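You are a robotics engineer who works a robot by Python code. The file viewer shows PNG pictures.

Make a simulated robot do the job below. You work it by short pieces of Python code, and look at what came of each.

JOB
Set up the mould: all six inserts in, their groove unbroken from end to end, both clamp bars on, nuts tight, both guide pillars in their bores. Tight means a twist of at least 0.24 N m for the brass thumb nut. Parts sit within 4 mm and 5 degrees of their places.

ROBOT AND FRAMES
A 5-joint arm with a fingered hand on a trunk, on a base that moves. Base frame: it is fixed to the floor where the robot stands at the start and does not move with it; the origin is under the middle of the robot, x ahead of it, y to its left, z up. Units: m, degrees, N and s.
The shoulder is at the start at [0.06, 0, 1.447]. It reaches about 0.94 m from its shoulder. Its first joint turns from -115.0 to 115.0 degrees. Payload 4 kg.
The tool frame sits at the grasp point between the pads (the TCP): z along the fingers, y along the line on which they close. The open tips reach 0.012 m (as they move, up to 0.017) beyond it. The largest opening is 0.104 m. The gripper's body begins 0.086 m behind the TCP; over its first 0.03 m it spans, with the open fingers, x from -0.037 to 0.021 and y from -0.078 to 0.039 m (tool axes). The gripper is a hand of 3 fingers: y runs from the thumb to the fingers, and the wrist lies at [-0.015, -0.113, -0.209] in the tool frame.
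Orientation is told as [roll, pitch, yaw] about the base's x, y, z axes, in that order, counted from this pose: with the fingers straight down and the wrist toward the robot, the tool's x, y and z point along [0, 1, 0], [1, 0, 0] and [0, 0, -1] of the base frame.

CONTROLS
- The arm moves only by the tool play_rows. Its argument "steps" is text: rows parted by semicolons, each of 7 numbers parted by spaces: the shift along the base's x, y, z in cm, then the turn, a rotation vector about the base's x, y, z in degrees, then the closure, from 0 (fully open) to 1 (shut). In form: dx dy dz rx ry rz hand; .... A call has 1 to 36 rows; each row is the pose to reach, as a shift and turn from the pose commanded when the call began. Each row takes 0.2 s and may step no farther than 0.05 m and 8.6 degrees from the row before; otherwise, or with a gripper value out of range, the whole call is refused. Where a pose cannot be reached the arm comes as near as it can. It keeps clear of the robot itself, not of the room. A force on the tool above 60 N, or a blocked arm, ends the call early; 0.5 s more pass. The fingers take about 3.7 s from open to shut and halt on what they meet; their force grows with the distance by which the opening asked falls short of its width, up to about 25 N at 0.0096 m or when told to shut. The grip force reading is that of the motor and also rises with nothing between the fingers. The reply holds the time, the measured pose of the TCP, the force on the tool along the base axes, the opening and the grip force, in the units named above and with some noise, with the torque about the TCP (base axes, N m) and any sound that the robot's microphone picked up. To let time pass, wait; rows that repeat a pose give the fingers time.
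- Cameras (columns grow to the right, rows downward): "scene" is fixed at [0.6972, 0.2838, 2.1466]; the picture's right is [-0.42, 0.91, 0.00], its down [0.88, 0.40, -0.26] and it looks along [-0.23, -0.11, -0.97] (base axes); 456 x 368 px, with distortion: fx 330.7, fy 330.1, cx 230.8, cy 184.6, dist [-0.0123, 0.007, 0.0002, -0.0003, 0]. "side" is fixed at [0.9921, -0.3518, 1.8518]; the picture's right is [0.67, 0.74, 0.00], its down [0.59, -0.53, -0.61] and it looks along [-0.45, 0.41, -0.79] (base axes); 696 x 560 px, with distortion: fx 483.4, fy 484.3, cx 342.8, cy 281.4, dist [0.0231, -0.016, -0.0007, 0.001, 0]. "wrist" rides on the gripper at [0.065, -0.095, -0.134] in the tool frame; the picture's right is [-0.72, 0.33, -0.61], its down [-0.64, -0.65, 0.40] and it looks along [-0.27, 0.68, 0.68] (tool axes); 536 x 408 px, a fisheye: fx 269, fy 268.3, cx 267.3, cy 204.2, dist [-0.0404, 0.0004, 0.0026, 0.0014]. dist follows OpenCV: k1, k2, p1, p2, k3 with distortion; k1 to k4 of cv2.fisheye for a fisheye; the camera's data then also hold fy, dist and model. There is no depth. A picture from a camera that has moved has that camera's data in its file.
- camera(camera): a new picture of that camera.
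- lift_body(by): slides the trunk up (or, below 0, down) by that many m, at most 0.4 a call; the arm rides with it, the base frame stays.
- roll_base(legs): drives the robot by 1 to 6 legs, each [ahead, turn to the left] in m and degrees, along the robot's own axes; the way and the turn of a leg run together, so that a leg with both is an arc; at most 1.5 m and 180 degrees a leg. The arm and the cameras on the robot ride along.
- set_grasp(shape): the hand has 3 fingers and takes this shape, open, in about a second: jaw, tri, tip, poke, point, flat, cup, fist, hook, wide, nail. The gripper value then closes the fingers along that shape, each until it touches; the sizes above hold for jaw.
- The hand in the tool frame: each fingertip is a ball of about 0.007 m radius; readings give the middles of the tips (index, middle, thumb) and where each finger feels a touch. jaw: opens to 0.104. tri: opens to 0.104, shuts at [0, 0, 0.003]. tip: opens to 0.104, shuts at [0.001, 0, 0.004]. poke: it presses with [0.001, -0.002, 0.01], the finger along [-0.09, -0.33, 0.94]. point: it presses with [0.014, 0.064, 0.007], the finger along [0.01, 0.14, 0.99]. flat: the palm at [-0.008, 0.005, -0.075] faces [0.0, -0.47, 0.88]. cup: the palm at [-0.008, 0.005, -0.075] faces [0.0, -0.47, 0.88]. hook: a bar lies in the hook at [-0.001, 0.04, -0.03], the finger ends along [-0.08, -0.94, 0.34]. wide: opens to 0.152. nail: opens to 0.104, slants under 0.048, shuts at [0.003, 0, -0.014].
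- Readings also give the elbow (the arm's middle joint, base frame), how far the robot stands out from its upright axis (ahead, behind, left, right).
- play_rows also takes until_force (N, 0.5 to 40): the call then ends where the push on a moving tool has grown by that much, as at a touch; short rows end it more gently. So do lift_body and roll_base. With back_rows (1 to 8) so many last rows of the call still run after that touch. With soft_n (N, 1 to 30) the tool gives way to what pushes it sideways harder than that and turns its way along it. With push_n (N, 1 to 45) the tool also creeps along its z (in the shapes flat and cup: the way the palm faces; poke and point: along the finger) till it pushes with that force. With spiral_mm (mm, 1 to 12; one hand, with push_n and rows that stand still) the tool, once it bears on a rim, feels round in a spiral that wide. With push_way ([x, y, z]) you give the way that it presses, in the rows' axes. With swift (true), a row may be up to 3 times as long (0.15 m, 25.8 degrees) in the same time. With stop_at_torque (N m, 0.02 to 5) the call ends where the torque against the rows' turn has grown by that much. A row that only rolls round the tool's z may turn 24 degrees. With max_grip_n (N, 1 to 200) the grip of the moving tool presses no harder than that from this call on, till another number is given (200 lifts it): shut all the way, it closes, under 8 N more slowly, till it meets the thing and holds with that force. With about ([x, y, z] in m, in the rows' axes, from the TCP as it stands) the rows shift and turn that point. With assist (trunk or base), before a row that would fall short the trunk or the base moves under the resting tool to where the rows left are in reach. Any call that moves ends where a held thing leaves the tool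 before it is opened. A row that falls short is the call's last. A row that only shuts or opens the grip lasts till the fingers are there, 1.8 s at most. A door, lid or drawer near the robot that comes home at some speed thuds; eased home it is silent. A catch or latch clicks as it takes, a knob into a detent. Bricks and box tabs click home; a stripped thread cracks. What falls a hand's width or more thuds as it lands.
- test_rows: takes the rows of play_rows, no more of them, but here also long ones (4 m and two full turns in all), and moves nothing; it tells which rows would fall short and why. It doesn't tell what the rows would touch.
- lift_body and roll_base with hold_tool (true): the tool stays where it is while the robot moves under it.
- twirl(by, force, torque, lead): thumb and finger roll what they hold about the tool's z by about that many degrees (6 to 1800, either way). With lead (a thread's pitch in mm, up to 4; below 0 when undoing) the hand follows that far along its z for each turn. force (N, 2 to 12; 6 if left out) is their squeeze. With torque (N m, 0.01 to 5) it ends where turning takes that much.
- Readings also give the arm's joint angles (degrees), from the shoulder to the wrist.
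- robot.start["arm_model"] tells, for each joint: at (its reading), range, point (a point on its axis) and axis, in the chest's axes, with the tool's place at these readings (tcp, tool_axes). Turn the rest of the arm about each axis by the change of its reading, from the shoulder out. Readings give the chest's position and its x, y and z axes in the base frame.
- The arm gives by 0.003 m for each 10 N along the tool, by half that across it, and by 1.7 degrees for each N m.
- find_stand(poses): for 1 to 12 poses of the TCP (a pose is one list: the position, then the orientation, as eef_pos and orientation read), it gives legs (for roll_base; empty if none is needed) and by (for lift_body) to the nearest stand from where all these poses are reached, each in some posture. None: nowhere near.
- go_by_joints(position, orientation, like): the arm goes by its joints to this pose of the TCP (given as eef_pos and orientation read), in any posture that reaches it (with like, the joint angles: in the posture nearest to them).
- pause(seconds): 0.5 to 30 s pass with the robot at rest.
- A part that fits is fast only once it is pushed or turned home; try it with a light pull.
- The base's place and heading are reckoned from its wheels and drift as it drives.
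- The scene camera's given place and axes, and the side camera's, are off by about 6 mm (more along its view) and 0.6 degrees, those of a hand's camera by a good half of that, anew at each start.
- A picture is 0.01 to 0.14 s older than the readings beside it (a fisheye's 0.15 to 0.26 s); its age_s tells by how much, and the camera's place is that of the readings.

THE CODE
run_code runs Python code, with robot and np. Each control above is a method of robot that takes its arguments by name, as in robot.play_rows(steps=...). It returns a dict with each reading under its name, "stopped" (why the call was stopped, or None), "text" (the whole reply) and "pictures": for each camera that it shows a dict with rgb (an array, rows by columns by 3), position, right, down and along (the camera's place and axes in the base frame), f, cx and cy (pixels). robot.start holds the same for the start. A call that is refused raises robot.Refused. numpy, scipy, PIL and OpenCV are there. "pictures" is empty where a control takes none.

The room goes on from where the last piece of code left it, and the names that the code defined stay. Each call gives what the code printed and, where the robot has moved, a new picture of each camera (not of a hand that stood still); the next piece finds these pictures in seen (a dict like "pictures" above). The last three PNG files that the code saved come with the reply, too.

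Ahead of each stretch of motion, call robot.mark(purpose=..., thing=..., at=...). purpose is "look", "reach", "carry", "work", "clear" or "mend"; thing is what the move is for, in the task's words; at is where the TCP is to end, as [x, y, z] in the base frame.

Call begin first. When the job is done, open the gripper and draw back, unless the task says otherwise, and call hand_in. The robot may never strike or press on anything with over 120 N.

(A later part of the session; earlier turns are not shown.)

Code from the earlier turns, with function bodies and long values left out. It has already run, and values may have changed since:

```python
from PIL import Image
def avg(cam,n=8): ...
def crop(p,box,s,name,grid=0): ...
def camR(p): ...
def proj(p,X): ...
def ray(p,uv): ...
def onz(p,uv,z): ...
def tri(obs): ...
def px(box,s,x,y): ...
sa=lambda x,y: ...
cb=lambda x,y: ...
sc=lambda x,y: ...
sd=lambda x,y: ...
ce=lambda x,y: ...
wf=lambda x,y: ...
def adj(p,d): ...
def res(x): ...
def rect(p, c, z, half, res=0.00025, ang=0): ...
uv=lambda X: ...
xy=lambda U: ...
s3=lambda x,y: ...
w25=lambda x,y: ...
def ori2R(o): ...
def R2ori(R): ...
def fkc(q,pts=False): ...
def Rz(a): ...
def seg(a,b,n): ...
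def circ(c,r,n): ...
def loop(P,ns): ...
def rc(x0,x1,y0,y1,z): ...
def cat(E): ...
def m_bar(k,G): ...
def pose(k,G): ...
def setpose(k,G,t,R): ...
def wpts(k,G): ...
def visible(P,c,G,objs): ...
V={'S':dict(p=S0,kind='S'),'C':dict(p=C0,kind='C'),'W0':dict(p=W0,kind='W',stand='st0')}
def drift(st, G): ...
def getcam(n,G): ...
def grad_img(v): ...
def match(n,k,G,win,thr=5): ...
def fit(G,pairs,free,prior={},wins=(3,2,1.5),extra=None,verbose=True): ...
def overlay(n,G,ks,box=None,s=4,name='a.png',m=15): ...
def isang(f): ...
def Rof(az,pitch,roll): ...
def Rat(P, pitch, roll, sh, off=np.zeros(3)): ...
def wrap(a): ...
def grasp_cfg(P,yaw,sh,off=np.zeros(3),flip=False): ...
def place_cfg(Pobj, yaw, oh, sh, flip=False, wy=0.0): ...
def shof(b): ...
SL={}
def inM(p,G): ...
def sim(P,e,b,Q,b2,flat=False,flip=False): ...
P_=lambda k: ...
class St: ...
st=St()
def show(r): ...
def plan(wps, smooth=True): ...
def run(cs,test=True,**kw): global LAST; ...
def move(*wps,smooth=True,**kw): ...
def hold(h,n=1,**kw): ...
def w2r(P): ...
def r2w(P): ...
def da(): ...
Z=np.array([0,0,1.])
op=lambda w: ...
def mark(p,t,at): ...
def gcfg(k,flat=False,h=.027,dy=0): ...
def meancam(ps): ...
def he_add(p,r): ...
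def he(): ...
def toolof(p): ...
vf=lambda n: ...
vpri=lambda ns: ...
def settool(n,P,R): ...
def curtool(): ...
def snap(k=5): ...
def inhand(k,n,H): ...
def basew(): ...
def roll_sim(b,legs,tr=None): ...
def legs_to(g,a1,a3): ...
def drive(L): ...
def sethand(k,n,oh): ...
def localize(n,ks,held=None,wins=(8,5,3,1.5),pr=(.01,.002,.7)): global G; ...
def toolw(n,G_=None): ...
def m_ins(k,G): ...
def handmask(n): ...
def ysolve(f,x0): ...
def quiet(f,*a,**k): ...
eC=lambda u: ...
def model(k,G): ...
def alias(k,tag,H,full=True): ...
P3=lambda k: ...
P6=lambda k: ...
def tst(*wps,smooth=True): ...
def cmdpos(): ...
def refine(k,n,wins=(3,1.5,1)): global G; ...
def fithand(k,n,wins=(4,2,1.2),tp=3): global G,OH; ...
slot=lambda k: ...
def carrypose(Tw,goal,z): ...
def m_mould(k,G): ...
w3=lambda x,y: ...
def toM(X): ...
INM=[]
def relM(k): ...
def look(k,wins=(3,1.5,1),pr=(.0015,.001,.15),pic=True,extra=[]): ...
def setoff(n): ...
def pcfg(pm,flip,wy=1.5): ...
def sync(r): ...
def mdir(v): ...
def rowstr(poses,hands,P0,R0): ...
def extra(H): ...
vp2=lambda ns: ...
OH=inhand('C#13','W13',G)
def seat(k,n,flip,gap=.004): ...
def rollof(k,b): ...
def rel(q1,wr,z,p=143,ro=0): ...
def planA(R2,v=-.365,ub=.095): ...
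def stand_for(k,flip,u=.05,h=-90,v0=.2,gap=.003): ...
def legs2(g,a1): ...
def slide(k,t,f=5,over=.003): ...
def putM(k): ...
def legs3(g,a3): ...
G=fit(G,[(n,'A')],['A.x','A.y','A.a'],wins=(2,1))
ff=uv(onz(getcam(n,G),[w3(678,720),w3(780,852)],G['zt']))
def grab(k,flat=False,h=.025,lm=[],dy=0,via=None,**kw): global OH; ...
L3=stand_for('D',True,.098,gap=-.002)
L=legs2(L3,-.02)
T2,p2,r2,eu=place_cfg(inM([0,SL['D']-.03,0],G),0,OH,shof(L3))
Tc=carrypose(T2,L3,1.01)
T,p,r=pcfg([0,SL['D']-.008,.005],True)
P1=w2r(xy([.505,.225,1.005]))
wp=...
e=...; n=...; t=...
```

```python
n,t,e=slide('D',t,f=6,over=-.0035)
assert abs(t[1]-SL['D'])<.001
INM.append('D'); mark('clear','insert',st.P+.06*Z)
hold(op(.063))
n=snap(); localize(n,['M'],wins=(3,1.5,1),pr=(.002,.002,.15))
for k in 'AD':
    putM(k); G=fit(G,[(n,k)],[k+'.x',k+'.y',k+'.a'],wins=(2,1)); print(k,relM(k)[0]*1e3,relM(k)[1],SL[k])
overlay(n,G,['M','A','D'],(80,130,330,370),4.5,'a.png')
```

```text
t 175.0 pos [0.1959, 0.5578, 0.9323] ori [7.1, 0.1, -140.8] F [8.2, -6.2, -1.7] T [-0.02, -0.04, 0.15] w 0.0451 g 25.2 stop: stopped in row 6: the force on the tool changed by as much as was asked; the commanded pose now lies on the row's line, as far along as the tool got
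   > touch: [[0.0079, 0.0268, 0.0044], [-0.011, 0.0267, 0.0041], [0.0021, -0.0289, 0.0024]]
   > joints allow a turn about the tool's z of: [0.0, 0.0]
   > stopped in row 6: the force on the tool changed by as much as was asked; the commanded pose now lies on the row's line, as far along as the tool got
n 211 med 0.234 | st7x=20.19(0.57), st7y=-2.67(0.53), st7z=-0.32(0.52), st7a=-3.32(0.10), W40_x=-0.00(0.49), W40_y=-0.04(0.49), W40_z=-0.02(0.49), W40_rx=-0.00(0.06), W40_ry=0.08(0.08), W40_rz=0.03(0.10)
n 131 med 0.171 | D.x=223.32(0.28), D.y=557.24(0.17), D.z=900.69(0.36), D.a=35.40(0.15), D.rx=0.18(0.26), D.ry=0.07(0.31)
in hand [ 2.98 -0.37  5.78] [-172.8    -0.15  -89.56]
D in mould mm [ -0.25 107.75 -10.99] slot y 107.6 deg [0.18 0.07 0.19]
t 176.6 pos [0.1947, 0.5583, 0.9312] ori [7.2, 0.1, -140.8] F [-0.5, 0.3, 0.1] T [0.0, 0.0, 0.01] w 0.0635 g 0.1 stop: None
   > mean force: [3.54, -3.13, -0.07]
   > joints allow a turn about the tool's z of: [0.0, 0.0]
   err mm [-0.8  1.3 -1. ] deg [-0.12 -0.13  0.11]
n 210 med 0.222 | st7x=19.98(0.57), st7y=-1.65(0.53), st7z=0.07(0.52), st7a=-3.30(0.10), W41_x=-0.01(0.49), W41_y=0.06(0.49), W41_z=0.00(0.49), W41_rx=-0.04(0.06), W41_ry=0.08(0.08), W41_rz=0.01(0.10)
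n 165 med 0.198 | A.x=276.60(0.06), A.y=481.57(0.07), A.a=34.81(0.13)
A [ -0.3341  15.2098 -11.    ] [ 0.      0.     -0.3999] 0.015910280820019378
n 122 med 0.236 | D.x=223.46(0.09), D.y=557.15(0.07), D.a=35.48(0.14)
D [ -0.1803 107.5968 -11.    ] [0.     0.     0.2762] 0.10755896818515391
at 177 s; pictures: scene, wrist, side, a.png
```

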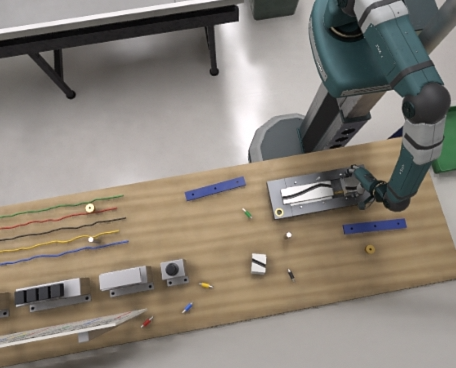

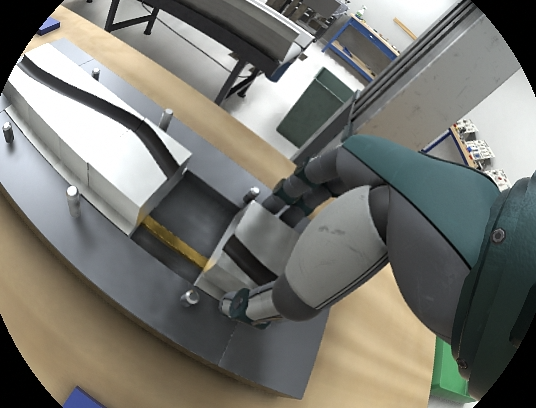

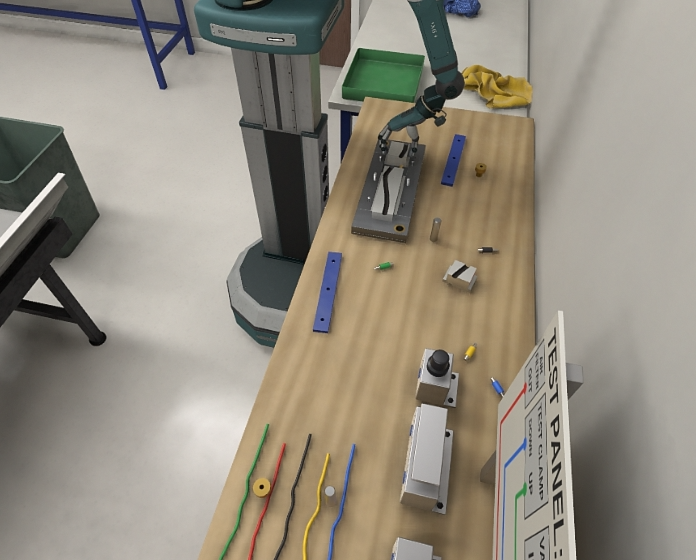

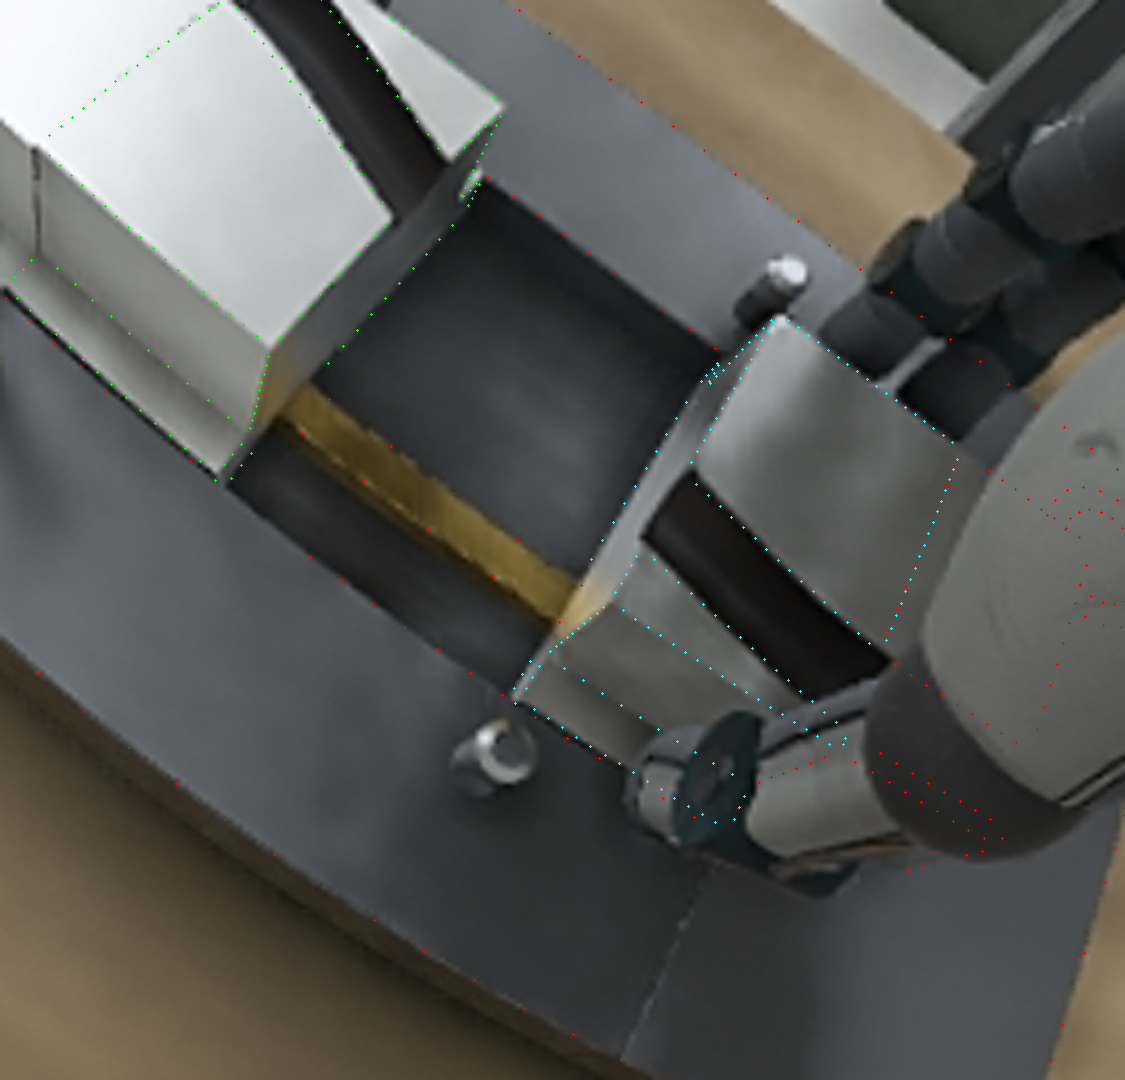

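```python
SL['B']=.0634; GO=np.array([-.0015,0,.004])
T,p,r=gcfg('B',h=.026); print(T,p,r)
mark('reach','insert',T)
P1=w2r(xy([.56,.15,1.015]))
wp=((st.P+.05*Z,None,None,None,.15),(P1,(st.pitch+p)/2,(st.roll+r)/2,op(.078),.2),(T+.095*Z,p,r,None,.2),(T+.04*Z,None,None,None,.12))
move(*wp)
n=snap(); localize(n,['B','M','bar1'],wins=(6,3,1.5),pr=(.004,.002,.2)); refine('B',n); overlay(n,G,['B','M','bar1'],(0,0,400,408),3,'b.png')
```

```text
[0.6197 0.3864 0.9119] 141.62350981044216 -17.908198853389138
t 183.5 pos [0.6215, 0.3862, 0.9535] ori [-11.2, -0.2, 23.1] F [-0.3, -0.2, 0.0] T [-0.03, 0.01, 0.02] w 0.0768 g 0.0 stop: None
   > joints allow a turn about the tool's z of: [0.0, 0.0]
   err mm [ 1.8 -0.2  1.6] deg [-0.1  -0.26  0.11]
n 185 med 0.127 | st7x=20.67(0.65), st7y=-4.06(0.91), st7z=0.67(0.63), st7a=-3.26(0.14), W42_x=0.01(0.50), W42_y=-0.04(0.50), W42_z=0.04(0.49), W42_rx=-0.00(0.11), W42_ry=-0.04(0.11), W42_rz=0.02(0.11)
n 184 med 0.127 | B.x=635.09(0.07), B.y=363.79(0.07), B.a=199.65(0.15)
at 184 s; pictures: scene, wrist, side, b.png
```

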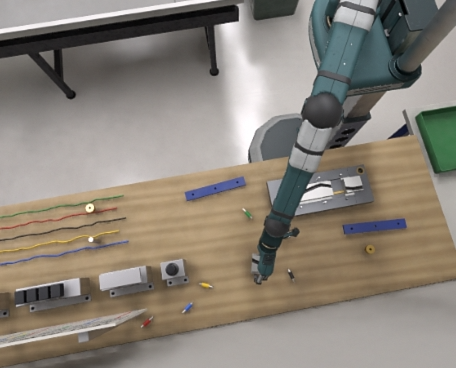

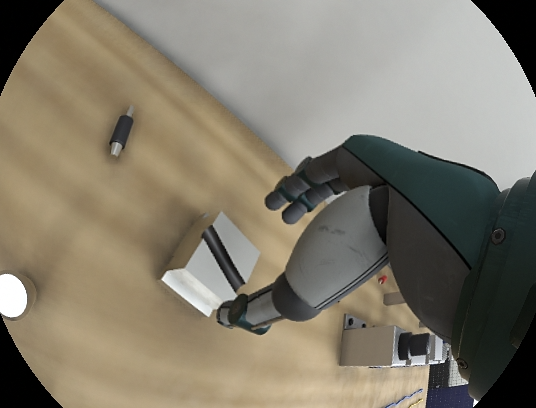

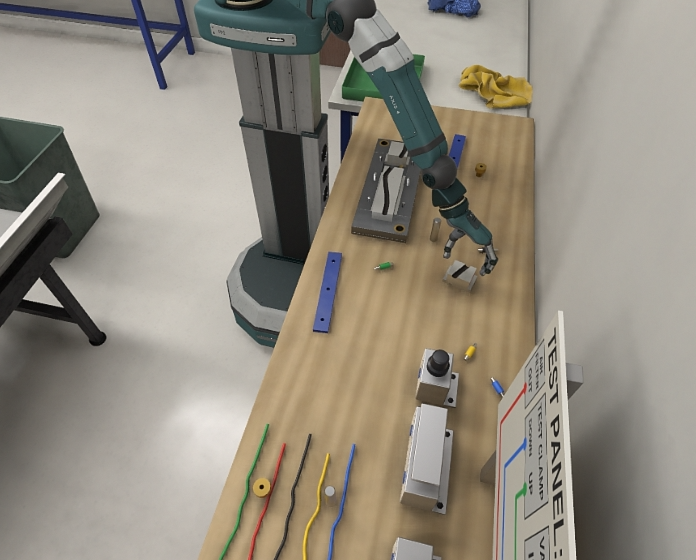

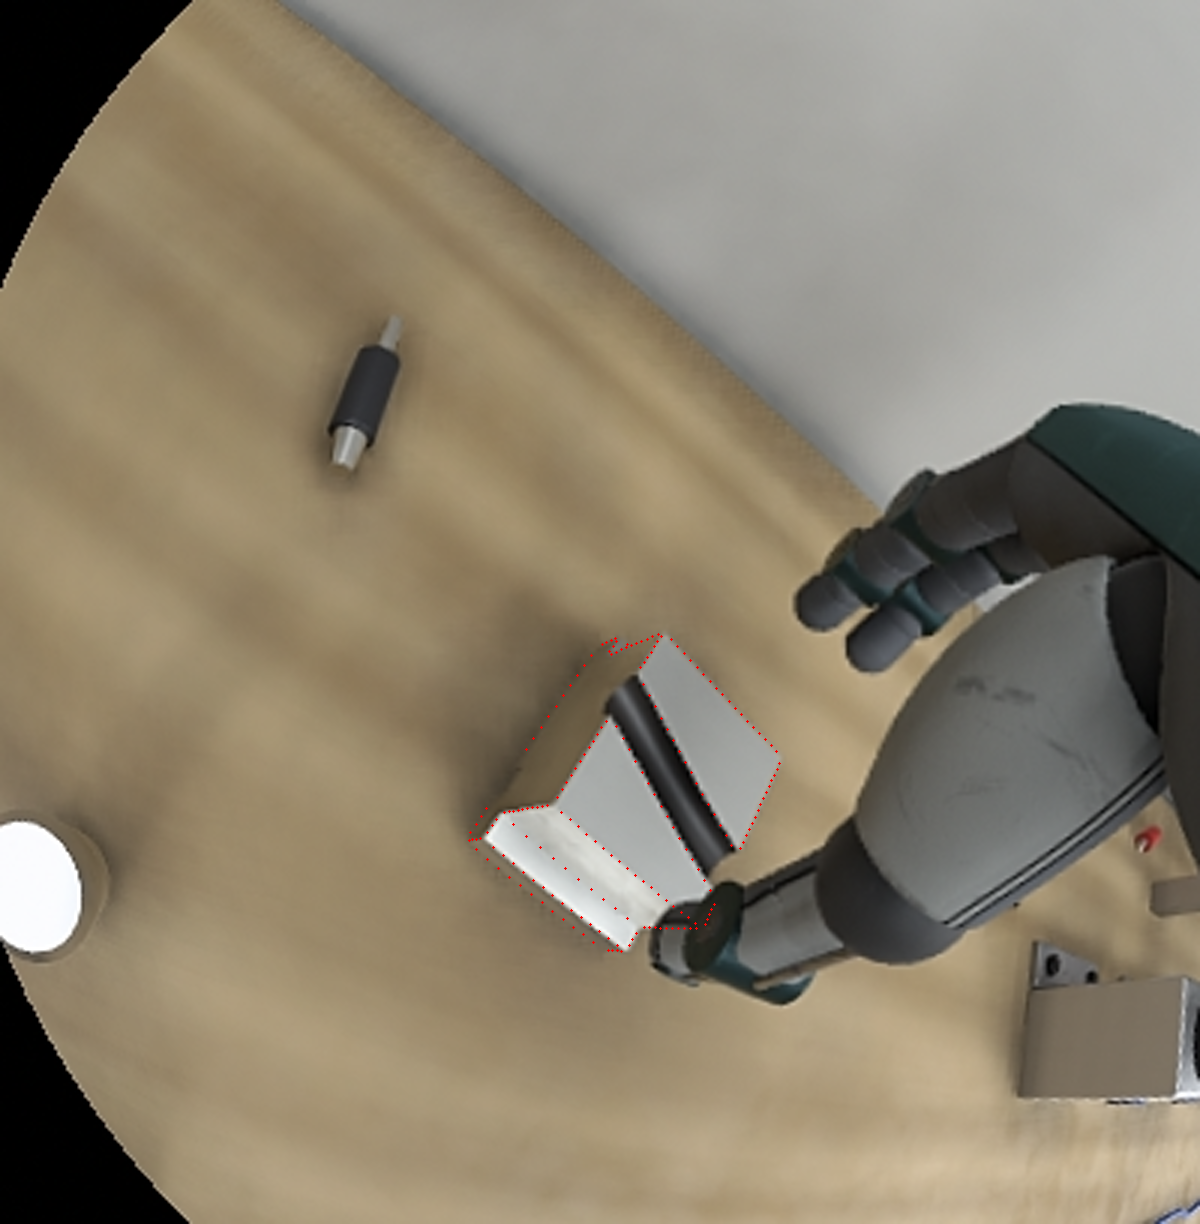

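```python
n=grab('B',h=.026)
b=basew()
a=ysolve(lambda a:place_cfg(slot('B'),0,OH,shof(roll_sim(b,[[a,85]])),True)[3][2],-.08); g=roll_sim(b,[[a,85]]); print(a,g,np.hypot(g[0]-.244,g[1]-.75),np.hypot(g[0]-.39,g[1]-.62))
assert np.hypot(g[0]-.244,g[1]-.75)>.385
mark('carry','insert',w2r(slot('B'))+.03*Z)
az=st.base[2]+40; Tc=st.sh+Rz(az)@[.46,0,0]; Tc[2]=1.02; print(uv(r2w(Tc)))
move((st.P+.09*Z,None,None,None,.12),(Tc,None,None,None,.2))
drive([[round(a,4),85]])
n=snap(); localize(n,['M','bar2'],'B',wins=(14,10,6,3,1.5),pr=(.015,.002,1)); fithand('B',n); overlay(n,G,['M','B','bar2','A','D'],(0,0,536,408),2.3,'a.png'); print(basew())
st.off=np.zeros(3); T,p,r=pcfg([0,SL['B'],.04],True,wy=0)
```

```text
t 184.9 pos [0.619, 0.3886, 0.9119] ori [-10.9, -0.1, 23.1] F [-0.5, -0.3, 0.2] T [0.02, 0.03, -0.01] w 0.0768 g 0.1 stop: None
   > joints allow a turn about the tool's z of: [0.0, 0.0]
   err mm [0.2 0.1 0.5] deg [-0.04 -0.13  0.19]
t 186.8 pos [0.6171, 0.3883, 0.9118] ori [-11.0, -0.1, 23.1] F [-1.1, 0.2, -0.2] T [-0.01, 0.03, 0.04] w 0.0473 g 25.3 stop: None
   > mean force: [0.07, 0.05, 0.35]
   > touch: [[0.0065, 0.0286, 0.0042], [-0.011, 0.0284, 0.0036], [-0.0001, -0.0284, 0.0023]]
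   > joints allow a turn about the tool's z of: [0.0, 0.0]
   err mm [-1.7 -0.2  0.4] deg [-0.14 -0.17  0.19]
n 135 med 0.181 | B.x=634.45(0.31), B.y=363.04(0.23), B.z=884.16(0.27), B.a=-160.11(0.20), B.rx=-0.06(0.27), B.ry=-0.15(0.27)
in hand [-2.52  0.05  2.62] [169.03   0.17 -90.19]
-0.06137084416519571 [ 0.0695  0.3842 -5.664 ] 0.40530802117419046 0.3979052285173094
[ 0.3973 -0.0736  1.0207]
t 190.5 pos [0.3648, 0.1759, 1.0208] ori [-10.8, 0.1, 1.5] F [0.1, 0.0, -2.7] T [0.03, 0.02, -0.01] w 0.0455 g 25.1 stop: None
   > touch: [[0.006, 0.0279, 0.0041], [-0.0118, 0.028, 0.0041], [0.0005, -0.0281, 0.003]]
   > joints allow a turn about the tool's z of: [0.0, 0.0]
   err mm [0.9 0.5 0.8] deg [0.01 0.1  0.38]
t 194.5 pos [0.0152, 0.8037, 1.021] ori [-10.9, 0.0, 86.0] F [-0.3, -0.3, -3.1] T [0.01, 0.03, 0.0] w 0.0458 g 25.4 stop: None
   > touch: [[0.0068, 0.0276, 0.0041], [-0.0114, 0.0282, 0.0039], [0.0005, -0.028, 0.003]]
base [ 0.0685  0.3866 -6.464 ] [-39.9, 59.7, 0.0, 120.9, 0.0, -38.9, -17.9]
n 94 med 0.127 | st8x=23.33(2.31), st8y=-10.10(1.07), st8z=-0.16(1.30), st8a=-4.01(0.31), W44_x=0.00(0.50), W44_y=-0.01(0.50), W44_z=-0.01(0.49), W44_rx=0.00(0.12), W44_ry=0.01(0.11), W44_rz=-0.01(0.12)
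n 139 med 0.171 | B.x=64.60(0.20), B.y=812.01(0.21), B.z=992.61(0.25), B.a=-97.62(0.23), B.rx=-0.90(0.27), B.ry=-0.04(0.22)
in hand [-2.24  0.37  3.15] [168.15  -0.07 -90.41]
[ 0.0696  0.386  -7.2052]
plan tilt/yaw [ 0.   -0.    1.29] pitch 218.6 roll 160.8
at 194 s; pictures: scene, wrist, side, a.png
```

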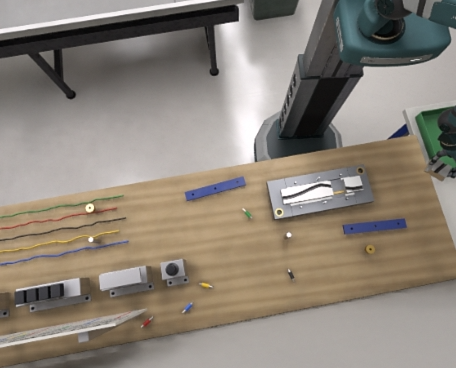

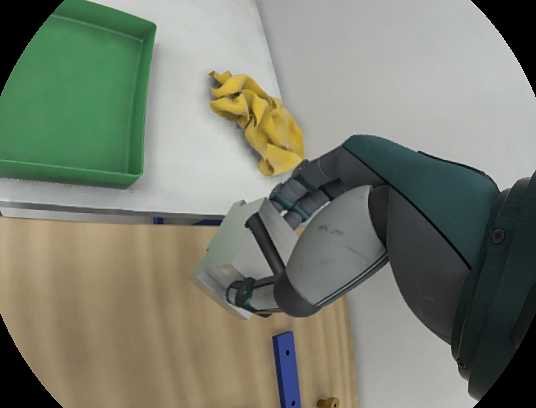

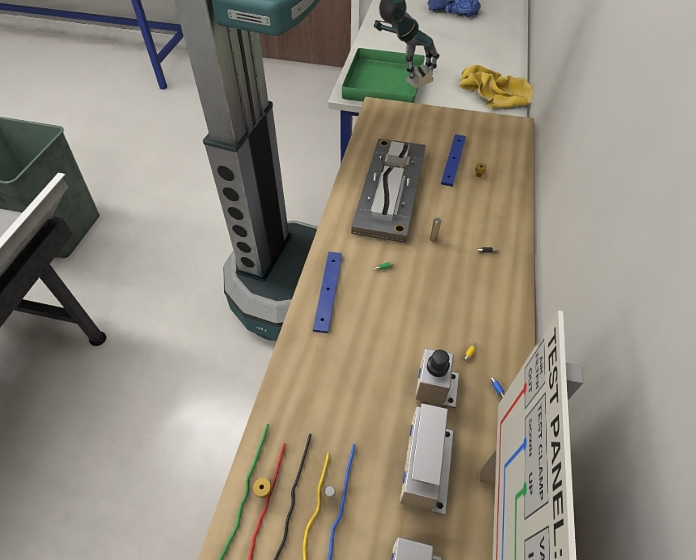

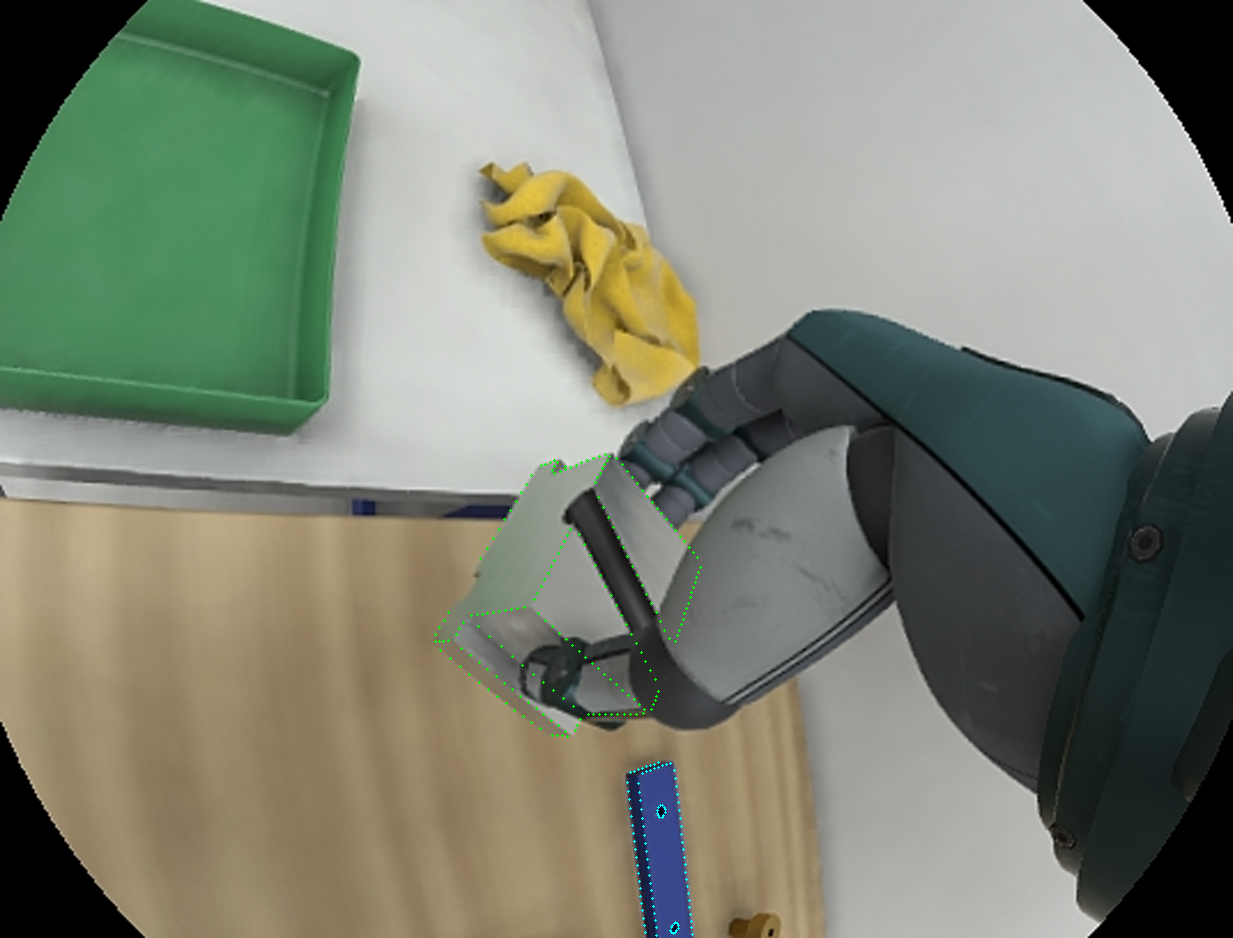

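```python
T,p,r=pcfg([0,SL['B'],.031],True,wy=2)
move((T+.035*Z,p,r,None,.2),(T,None,None,None,.07))
n,t,e=look('B',wins=(8,5,3,1.5,1),pr=(.005,.002,.3))
for k in 'AD':
    try: H=fit(G,[(n,k)],[k+'.x',k+'.y'],wins=(2,1)); print(k,toM(pose(k,H)[0])*1e3)
    except Exception as ex: print(k,'unseen')
```

```text
plan tilt/yaw [-0.99  0.25  0.25] pitch 218.6 roll 162.4
t 202.1 pos [0.2239, 0.5254, 0.97] ori [-10.8, -0.2, -140.7] F [0.1, -0.5, -3.4] T [-0.02, 0.0, 0.02] w 0.0458 g 25.3 stop: None
   > touch: [[0.0074, 0.0277, 0.0042], [-0.0117, 0.0272, 0.0039], [0.0004, -0.0283, 0.0034]]
   > joints allow a turn about the tool's z of: [0.0, 0.0]
   err mm [ 0.4  0.3 -1.5] deg [-0.01 -0.09  0.25]
n 245 med 0.131 | st8x=20.38(0.56), st8y=-8.64(0.57), st8z=0.36(0.52), st8a=-4.08(0.12), W45_x=-0.03(0.50), W45_y=0.01(0.50), W45_z=0.02(0.49), W45_rx=-0.08(0.06), W45_ry=0.05(0.08), W45_rz=-0.01(0.11)
n 132 med 0.098 | B.x=246.41(0.28), B.y=522.53(0.13), B.z=942.59(0.27), B.a=34.93(0.14), B.rx=-0.85(0.21), B.ry=0.47(0.24)
in hand [-1.98  0.27  3.07] [168.36  -0.12 -89.82]
B in mould mm [-1.39 66.08 30.91] slot y 63.4 deg [-0.85  0.47 -0.28]
n 125 med 0.158 | A.x=276.47(0.08), A.y=481.90(0.08)
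A [ -0.254   15.5567 -11.    ]
n 64 med 0.132 | D.x=223.54(0.18), D.y=557.34(0.22)
D [ -0.0098 107.7126 -11.    ]
at 202 s; pictures: scene, wrist, side, a.png
```

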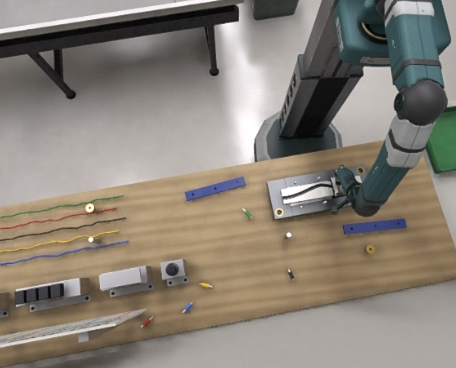

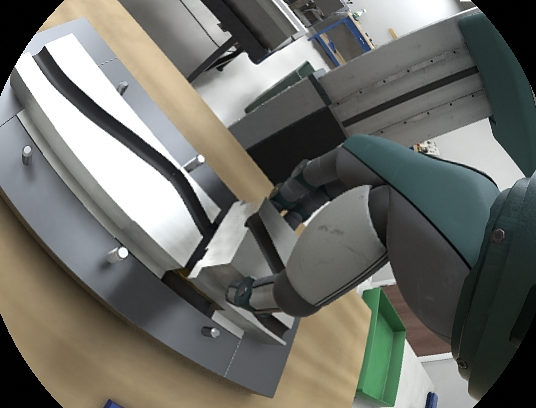

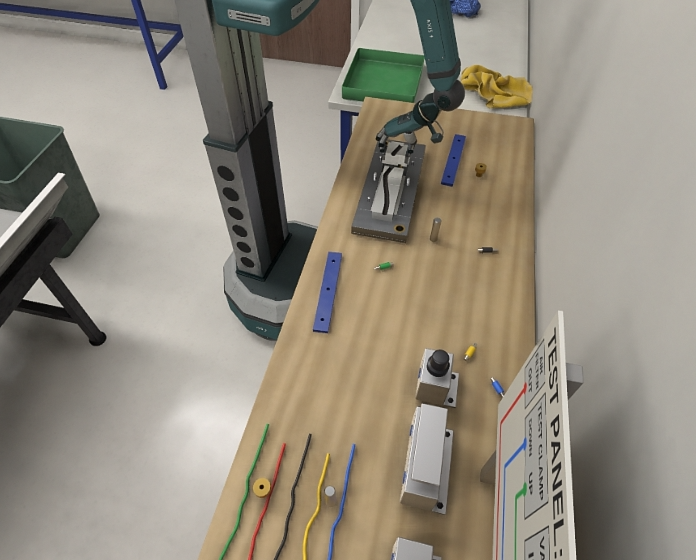

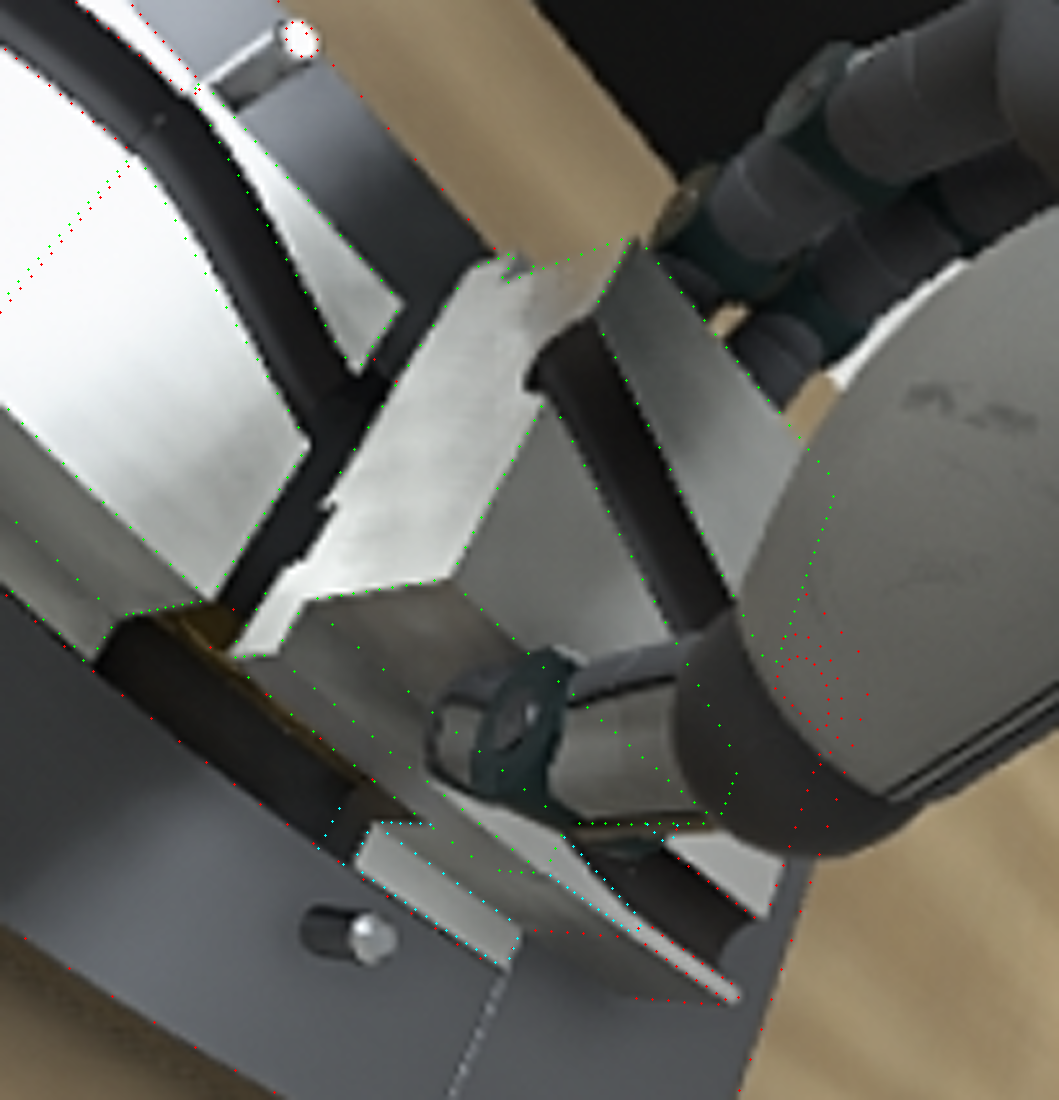

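```python
SL['B']=.0635
setoff(n); T,p,r=pcfg([0,SL['B'],.0285],True,wy=2)
move((T,p,r,None,.01),smooth=False)
n,t,e=look('B')
if abs(t[1]-SL['B'])<.001:
    setoff(n); T,p,r=pcfg([0,SL['B'],.0275],True,wy=2)
    move((T,p,r,None,.01),(T-.008*Z,None,None,None,.012),(T-.043*Z,None,None,None,.02),until_force=5,smooth=False)
    n,t,e=look('B',wins=(5,3,1.5,1),pr=(.002,.003,.15))
```

```text
off [-0.1 -0.   0.6]
plan tilt/yaw [-0.12  0.03  0.03] pitch 218.4 roll 161.3
t 202.8 pos [0.2258, 0.5228, 0.9711] ori [-11.3, 0.4, -140.4] F [0.7, 1.3, -3.4] T [0.01, -0.02, 0.01] w 0.0458 g 25.4 stop: None
   > touch: [[0.007, 0.0281, 0.004], [-0.0109, 0.0285, 0.0035], [0.001, -0.0282, 0.0035]]
   > joints allow a turn about the tool's z of: [0.0, 0.0]
   err mm [-0.5 -0.8  2. ] deg [ 0.02 -0.36  0.13]
n 250 med 0.23 | st8x=19.88(0.53), st8y=-8.01(0.53), st8z=-0.16(0.47), st8a=-4.04(0.10), W46_x=-0.06(0.48), W46_y=0.07(0.48), W46_z=-0.04(0.45), W46_rx=-0.06(0.06), W46_ry=-0.04(0.08), W46_rz=0.02(0.09)
n 132 med 0.15 | B.x=248.32(0.28), B.y=521.21(0.13), B.z=941.10(0.27), B.a=35.40(0.15), B.rx=-0.46(0.21), B.ry=-0.10(0.24)
in hand [-1.94  0.3   3.11] [168.21  -0.13 -89.87]
B in mould mm [-0.59 63.9  29.41] slot y 63.5 deg [-0.46 -0.1   0.2 ]
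off [ 0.2  0.5 -0.9]
plan tilt/yaw [-0.23  0.06  0.06] pitch 218.4 roll 161.2
t 206.2 pos [0.2265, 0.5231, 0.9293] ori [-11.3, 0.4, -140.5] F [0.7, -0.5, -1.6] T [-0.04, 0.04, 0.0] w 0.0463 g 24.5 stop: stopped in row 14: the force on the tool changed by as much as was asked; the commanded pose now lies on the row's line, as far along as the tool got
   > touch: [[0.007, 0.0274, 0.0042], [-0.0111, 0.0278, 0.0042], [0.0011, -0.0282, 0.0027]]
   > joints allow a turn about the tool's z of: [0.0, 0.0]
   > stopped in row 14: the force on the tool changed by as much as was asked; the commanded pose now lies on the row's line, as far along as the tool got
n 201 med 0.222 | st8x=21.47(0.52), st8y=-8.49(0.52), st8z=-0.34(0.54), st8a=-4.01(0.10), W47_x=0.10(0.49), W47_y=-0.03(0.49), W47_z=-0.01(0.49), W47_rx=-0.08(0.05), W47_ry=0.04(0.08), W47_rz=0.03(0.09)
n 89 med 0.152 | B.x=250.37(0.63), B.y=520.66(0.49), B.z=901.08(0.33), B.a=35.43(0.47), B.rx=-0.13(0.55), B.ry=-0.28(0.36)
in hand [-2.2   0.17  2.78] [168.55  -0.02 -90.  ]
B in mould mm [  0.77  62.27 -10.6 ] slot y 63.5 deg [-0.13 -0.28  0.22]
at 206 s; pictures: scene, wrist, side, a.png
```

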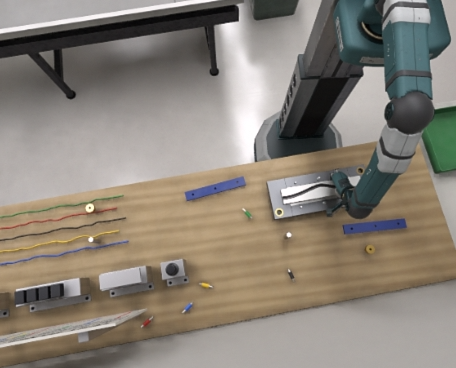

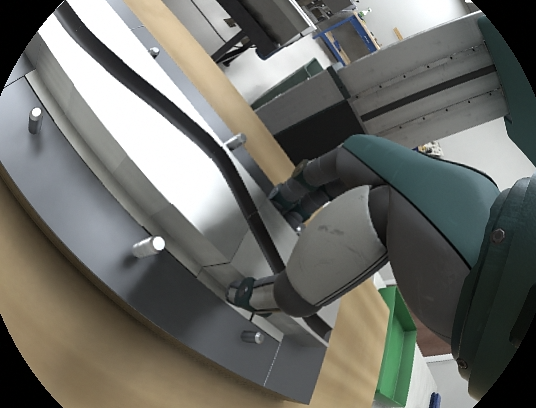

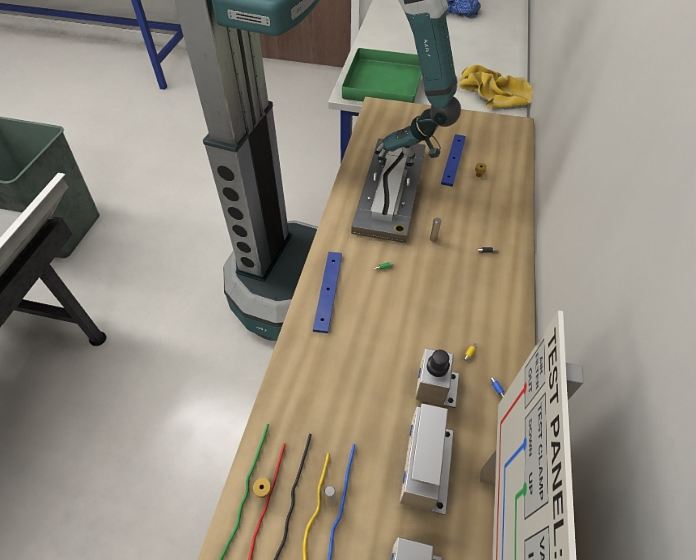

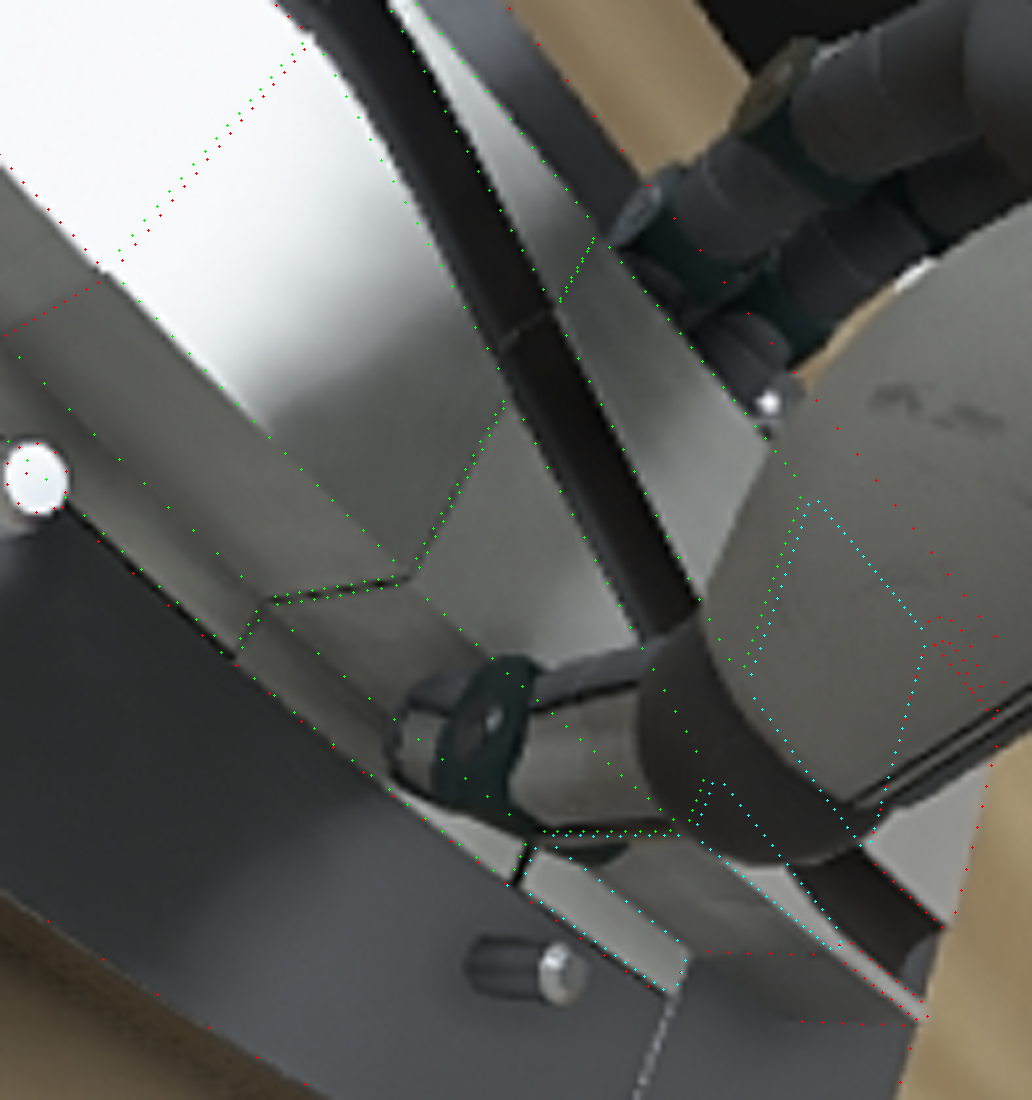

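```python
INM.append('B'); mark('clear','insert',st.P+.06*Z)
hold(op(.064))
GO=np.array([-.0012,0,.0035])
T,p,r=gcfg('bar2',h=.007); print(T,p,r); r=r/2; p-=1.0
mark('reach','clamp bar',T)
P1=w2r(xy([.58,.33,1.0]))
move((st.P+.05*Z,None,None,None,.15),(P1,(st.pitch+p)/2,(st.roll+r)/2,op(.054),.2),(T+.08*Z,p,r,None,.2),(T+.022*Z,None,None,None,.12))
n=snap(); localize(n,['bar2','M'],wins=(6,3,1.5),pr=(.004,.002,.2)); refine('bar2',n); overlay(n,G,['bar2','M'],(0,0,450,408),2.7,'b.png')
S1=avg('side',6); C1=avg('scene',6)
def fixview(q,kind):
    st.n+=1; m=kind+str(st.n); V[m]=dict(p=q,kind=kind); return m
m1=fixview(S1,'S'); Image.fromarray(rect(getcam(m1,G),pose('M',G)[0],G['M.z']+.026,(.2,.08),res=.0003,ang=125.2)).save('c.png')
```

```text
t 207.5 pos [0.2265, 0.5233, 0.9292] ori [-11.3, 0.4, -140.5] F [0.3, 0.0, 0.3] T [0.0, 0.0, -0.04] w 0.0654 g 0.0 stop: None
   > mean force: [0.05, -0.33, -0.1]
   > joints allow a turn about the tool's z of: [0.0, 0.0]
   err mm [-0.2  0.5 -0.8] deg [-0.08 -0.11  0.19]
[0.2804 0.72   0.8933] 142.8713460968301 5.5322904261201415
t 214.2 pos [0.2802, 0.7203, 0.9163] ori [1.7, -1.1, 37.2] F [-0.5, -0.6, 0.4] T [0.0, 0.01, 0.03] w 0.0548 g 0.0 stop: None
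   > joints allow a turn about the tool's z of: [0.0, 0.0]
   err mm [-0.2  0.3  1. ] deg [-0.   -0.01  0.12]
n 154 med 0.123 | st8x=21.07(0.73), st8y=-10.53(0.61), st8z=-0.09(0.55), st8a=-4.10(0.11), W48_x=-0.01(0.50), W48_y=-0.03(0.50), W48_z=-0.01(0.49), W48_rx=0.02(0.09), W48_ry=-0.02(0.10), W48_rz=-0.04(0.10)
n 145 med 0.12 | bar2.x=319.84(0.08), bar2.y=710.69(0.11), bar2.a=30.68(0.04)
at 214 s; pictures: scene, wrist, side, b.png, c.png
```

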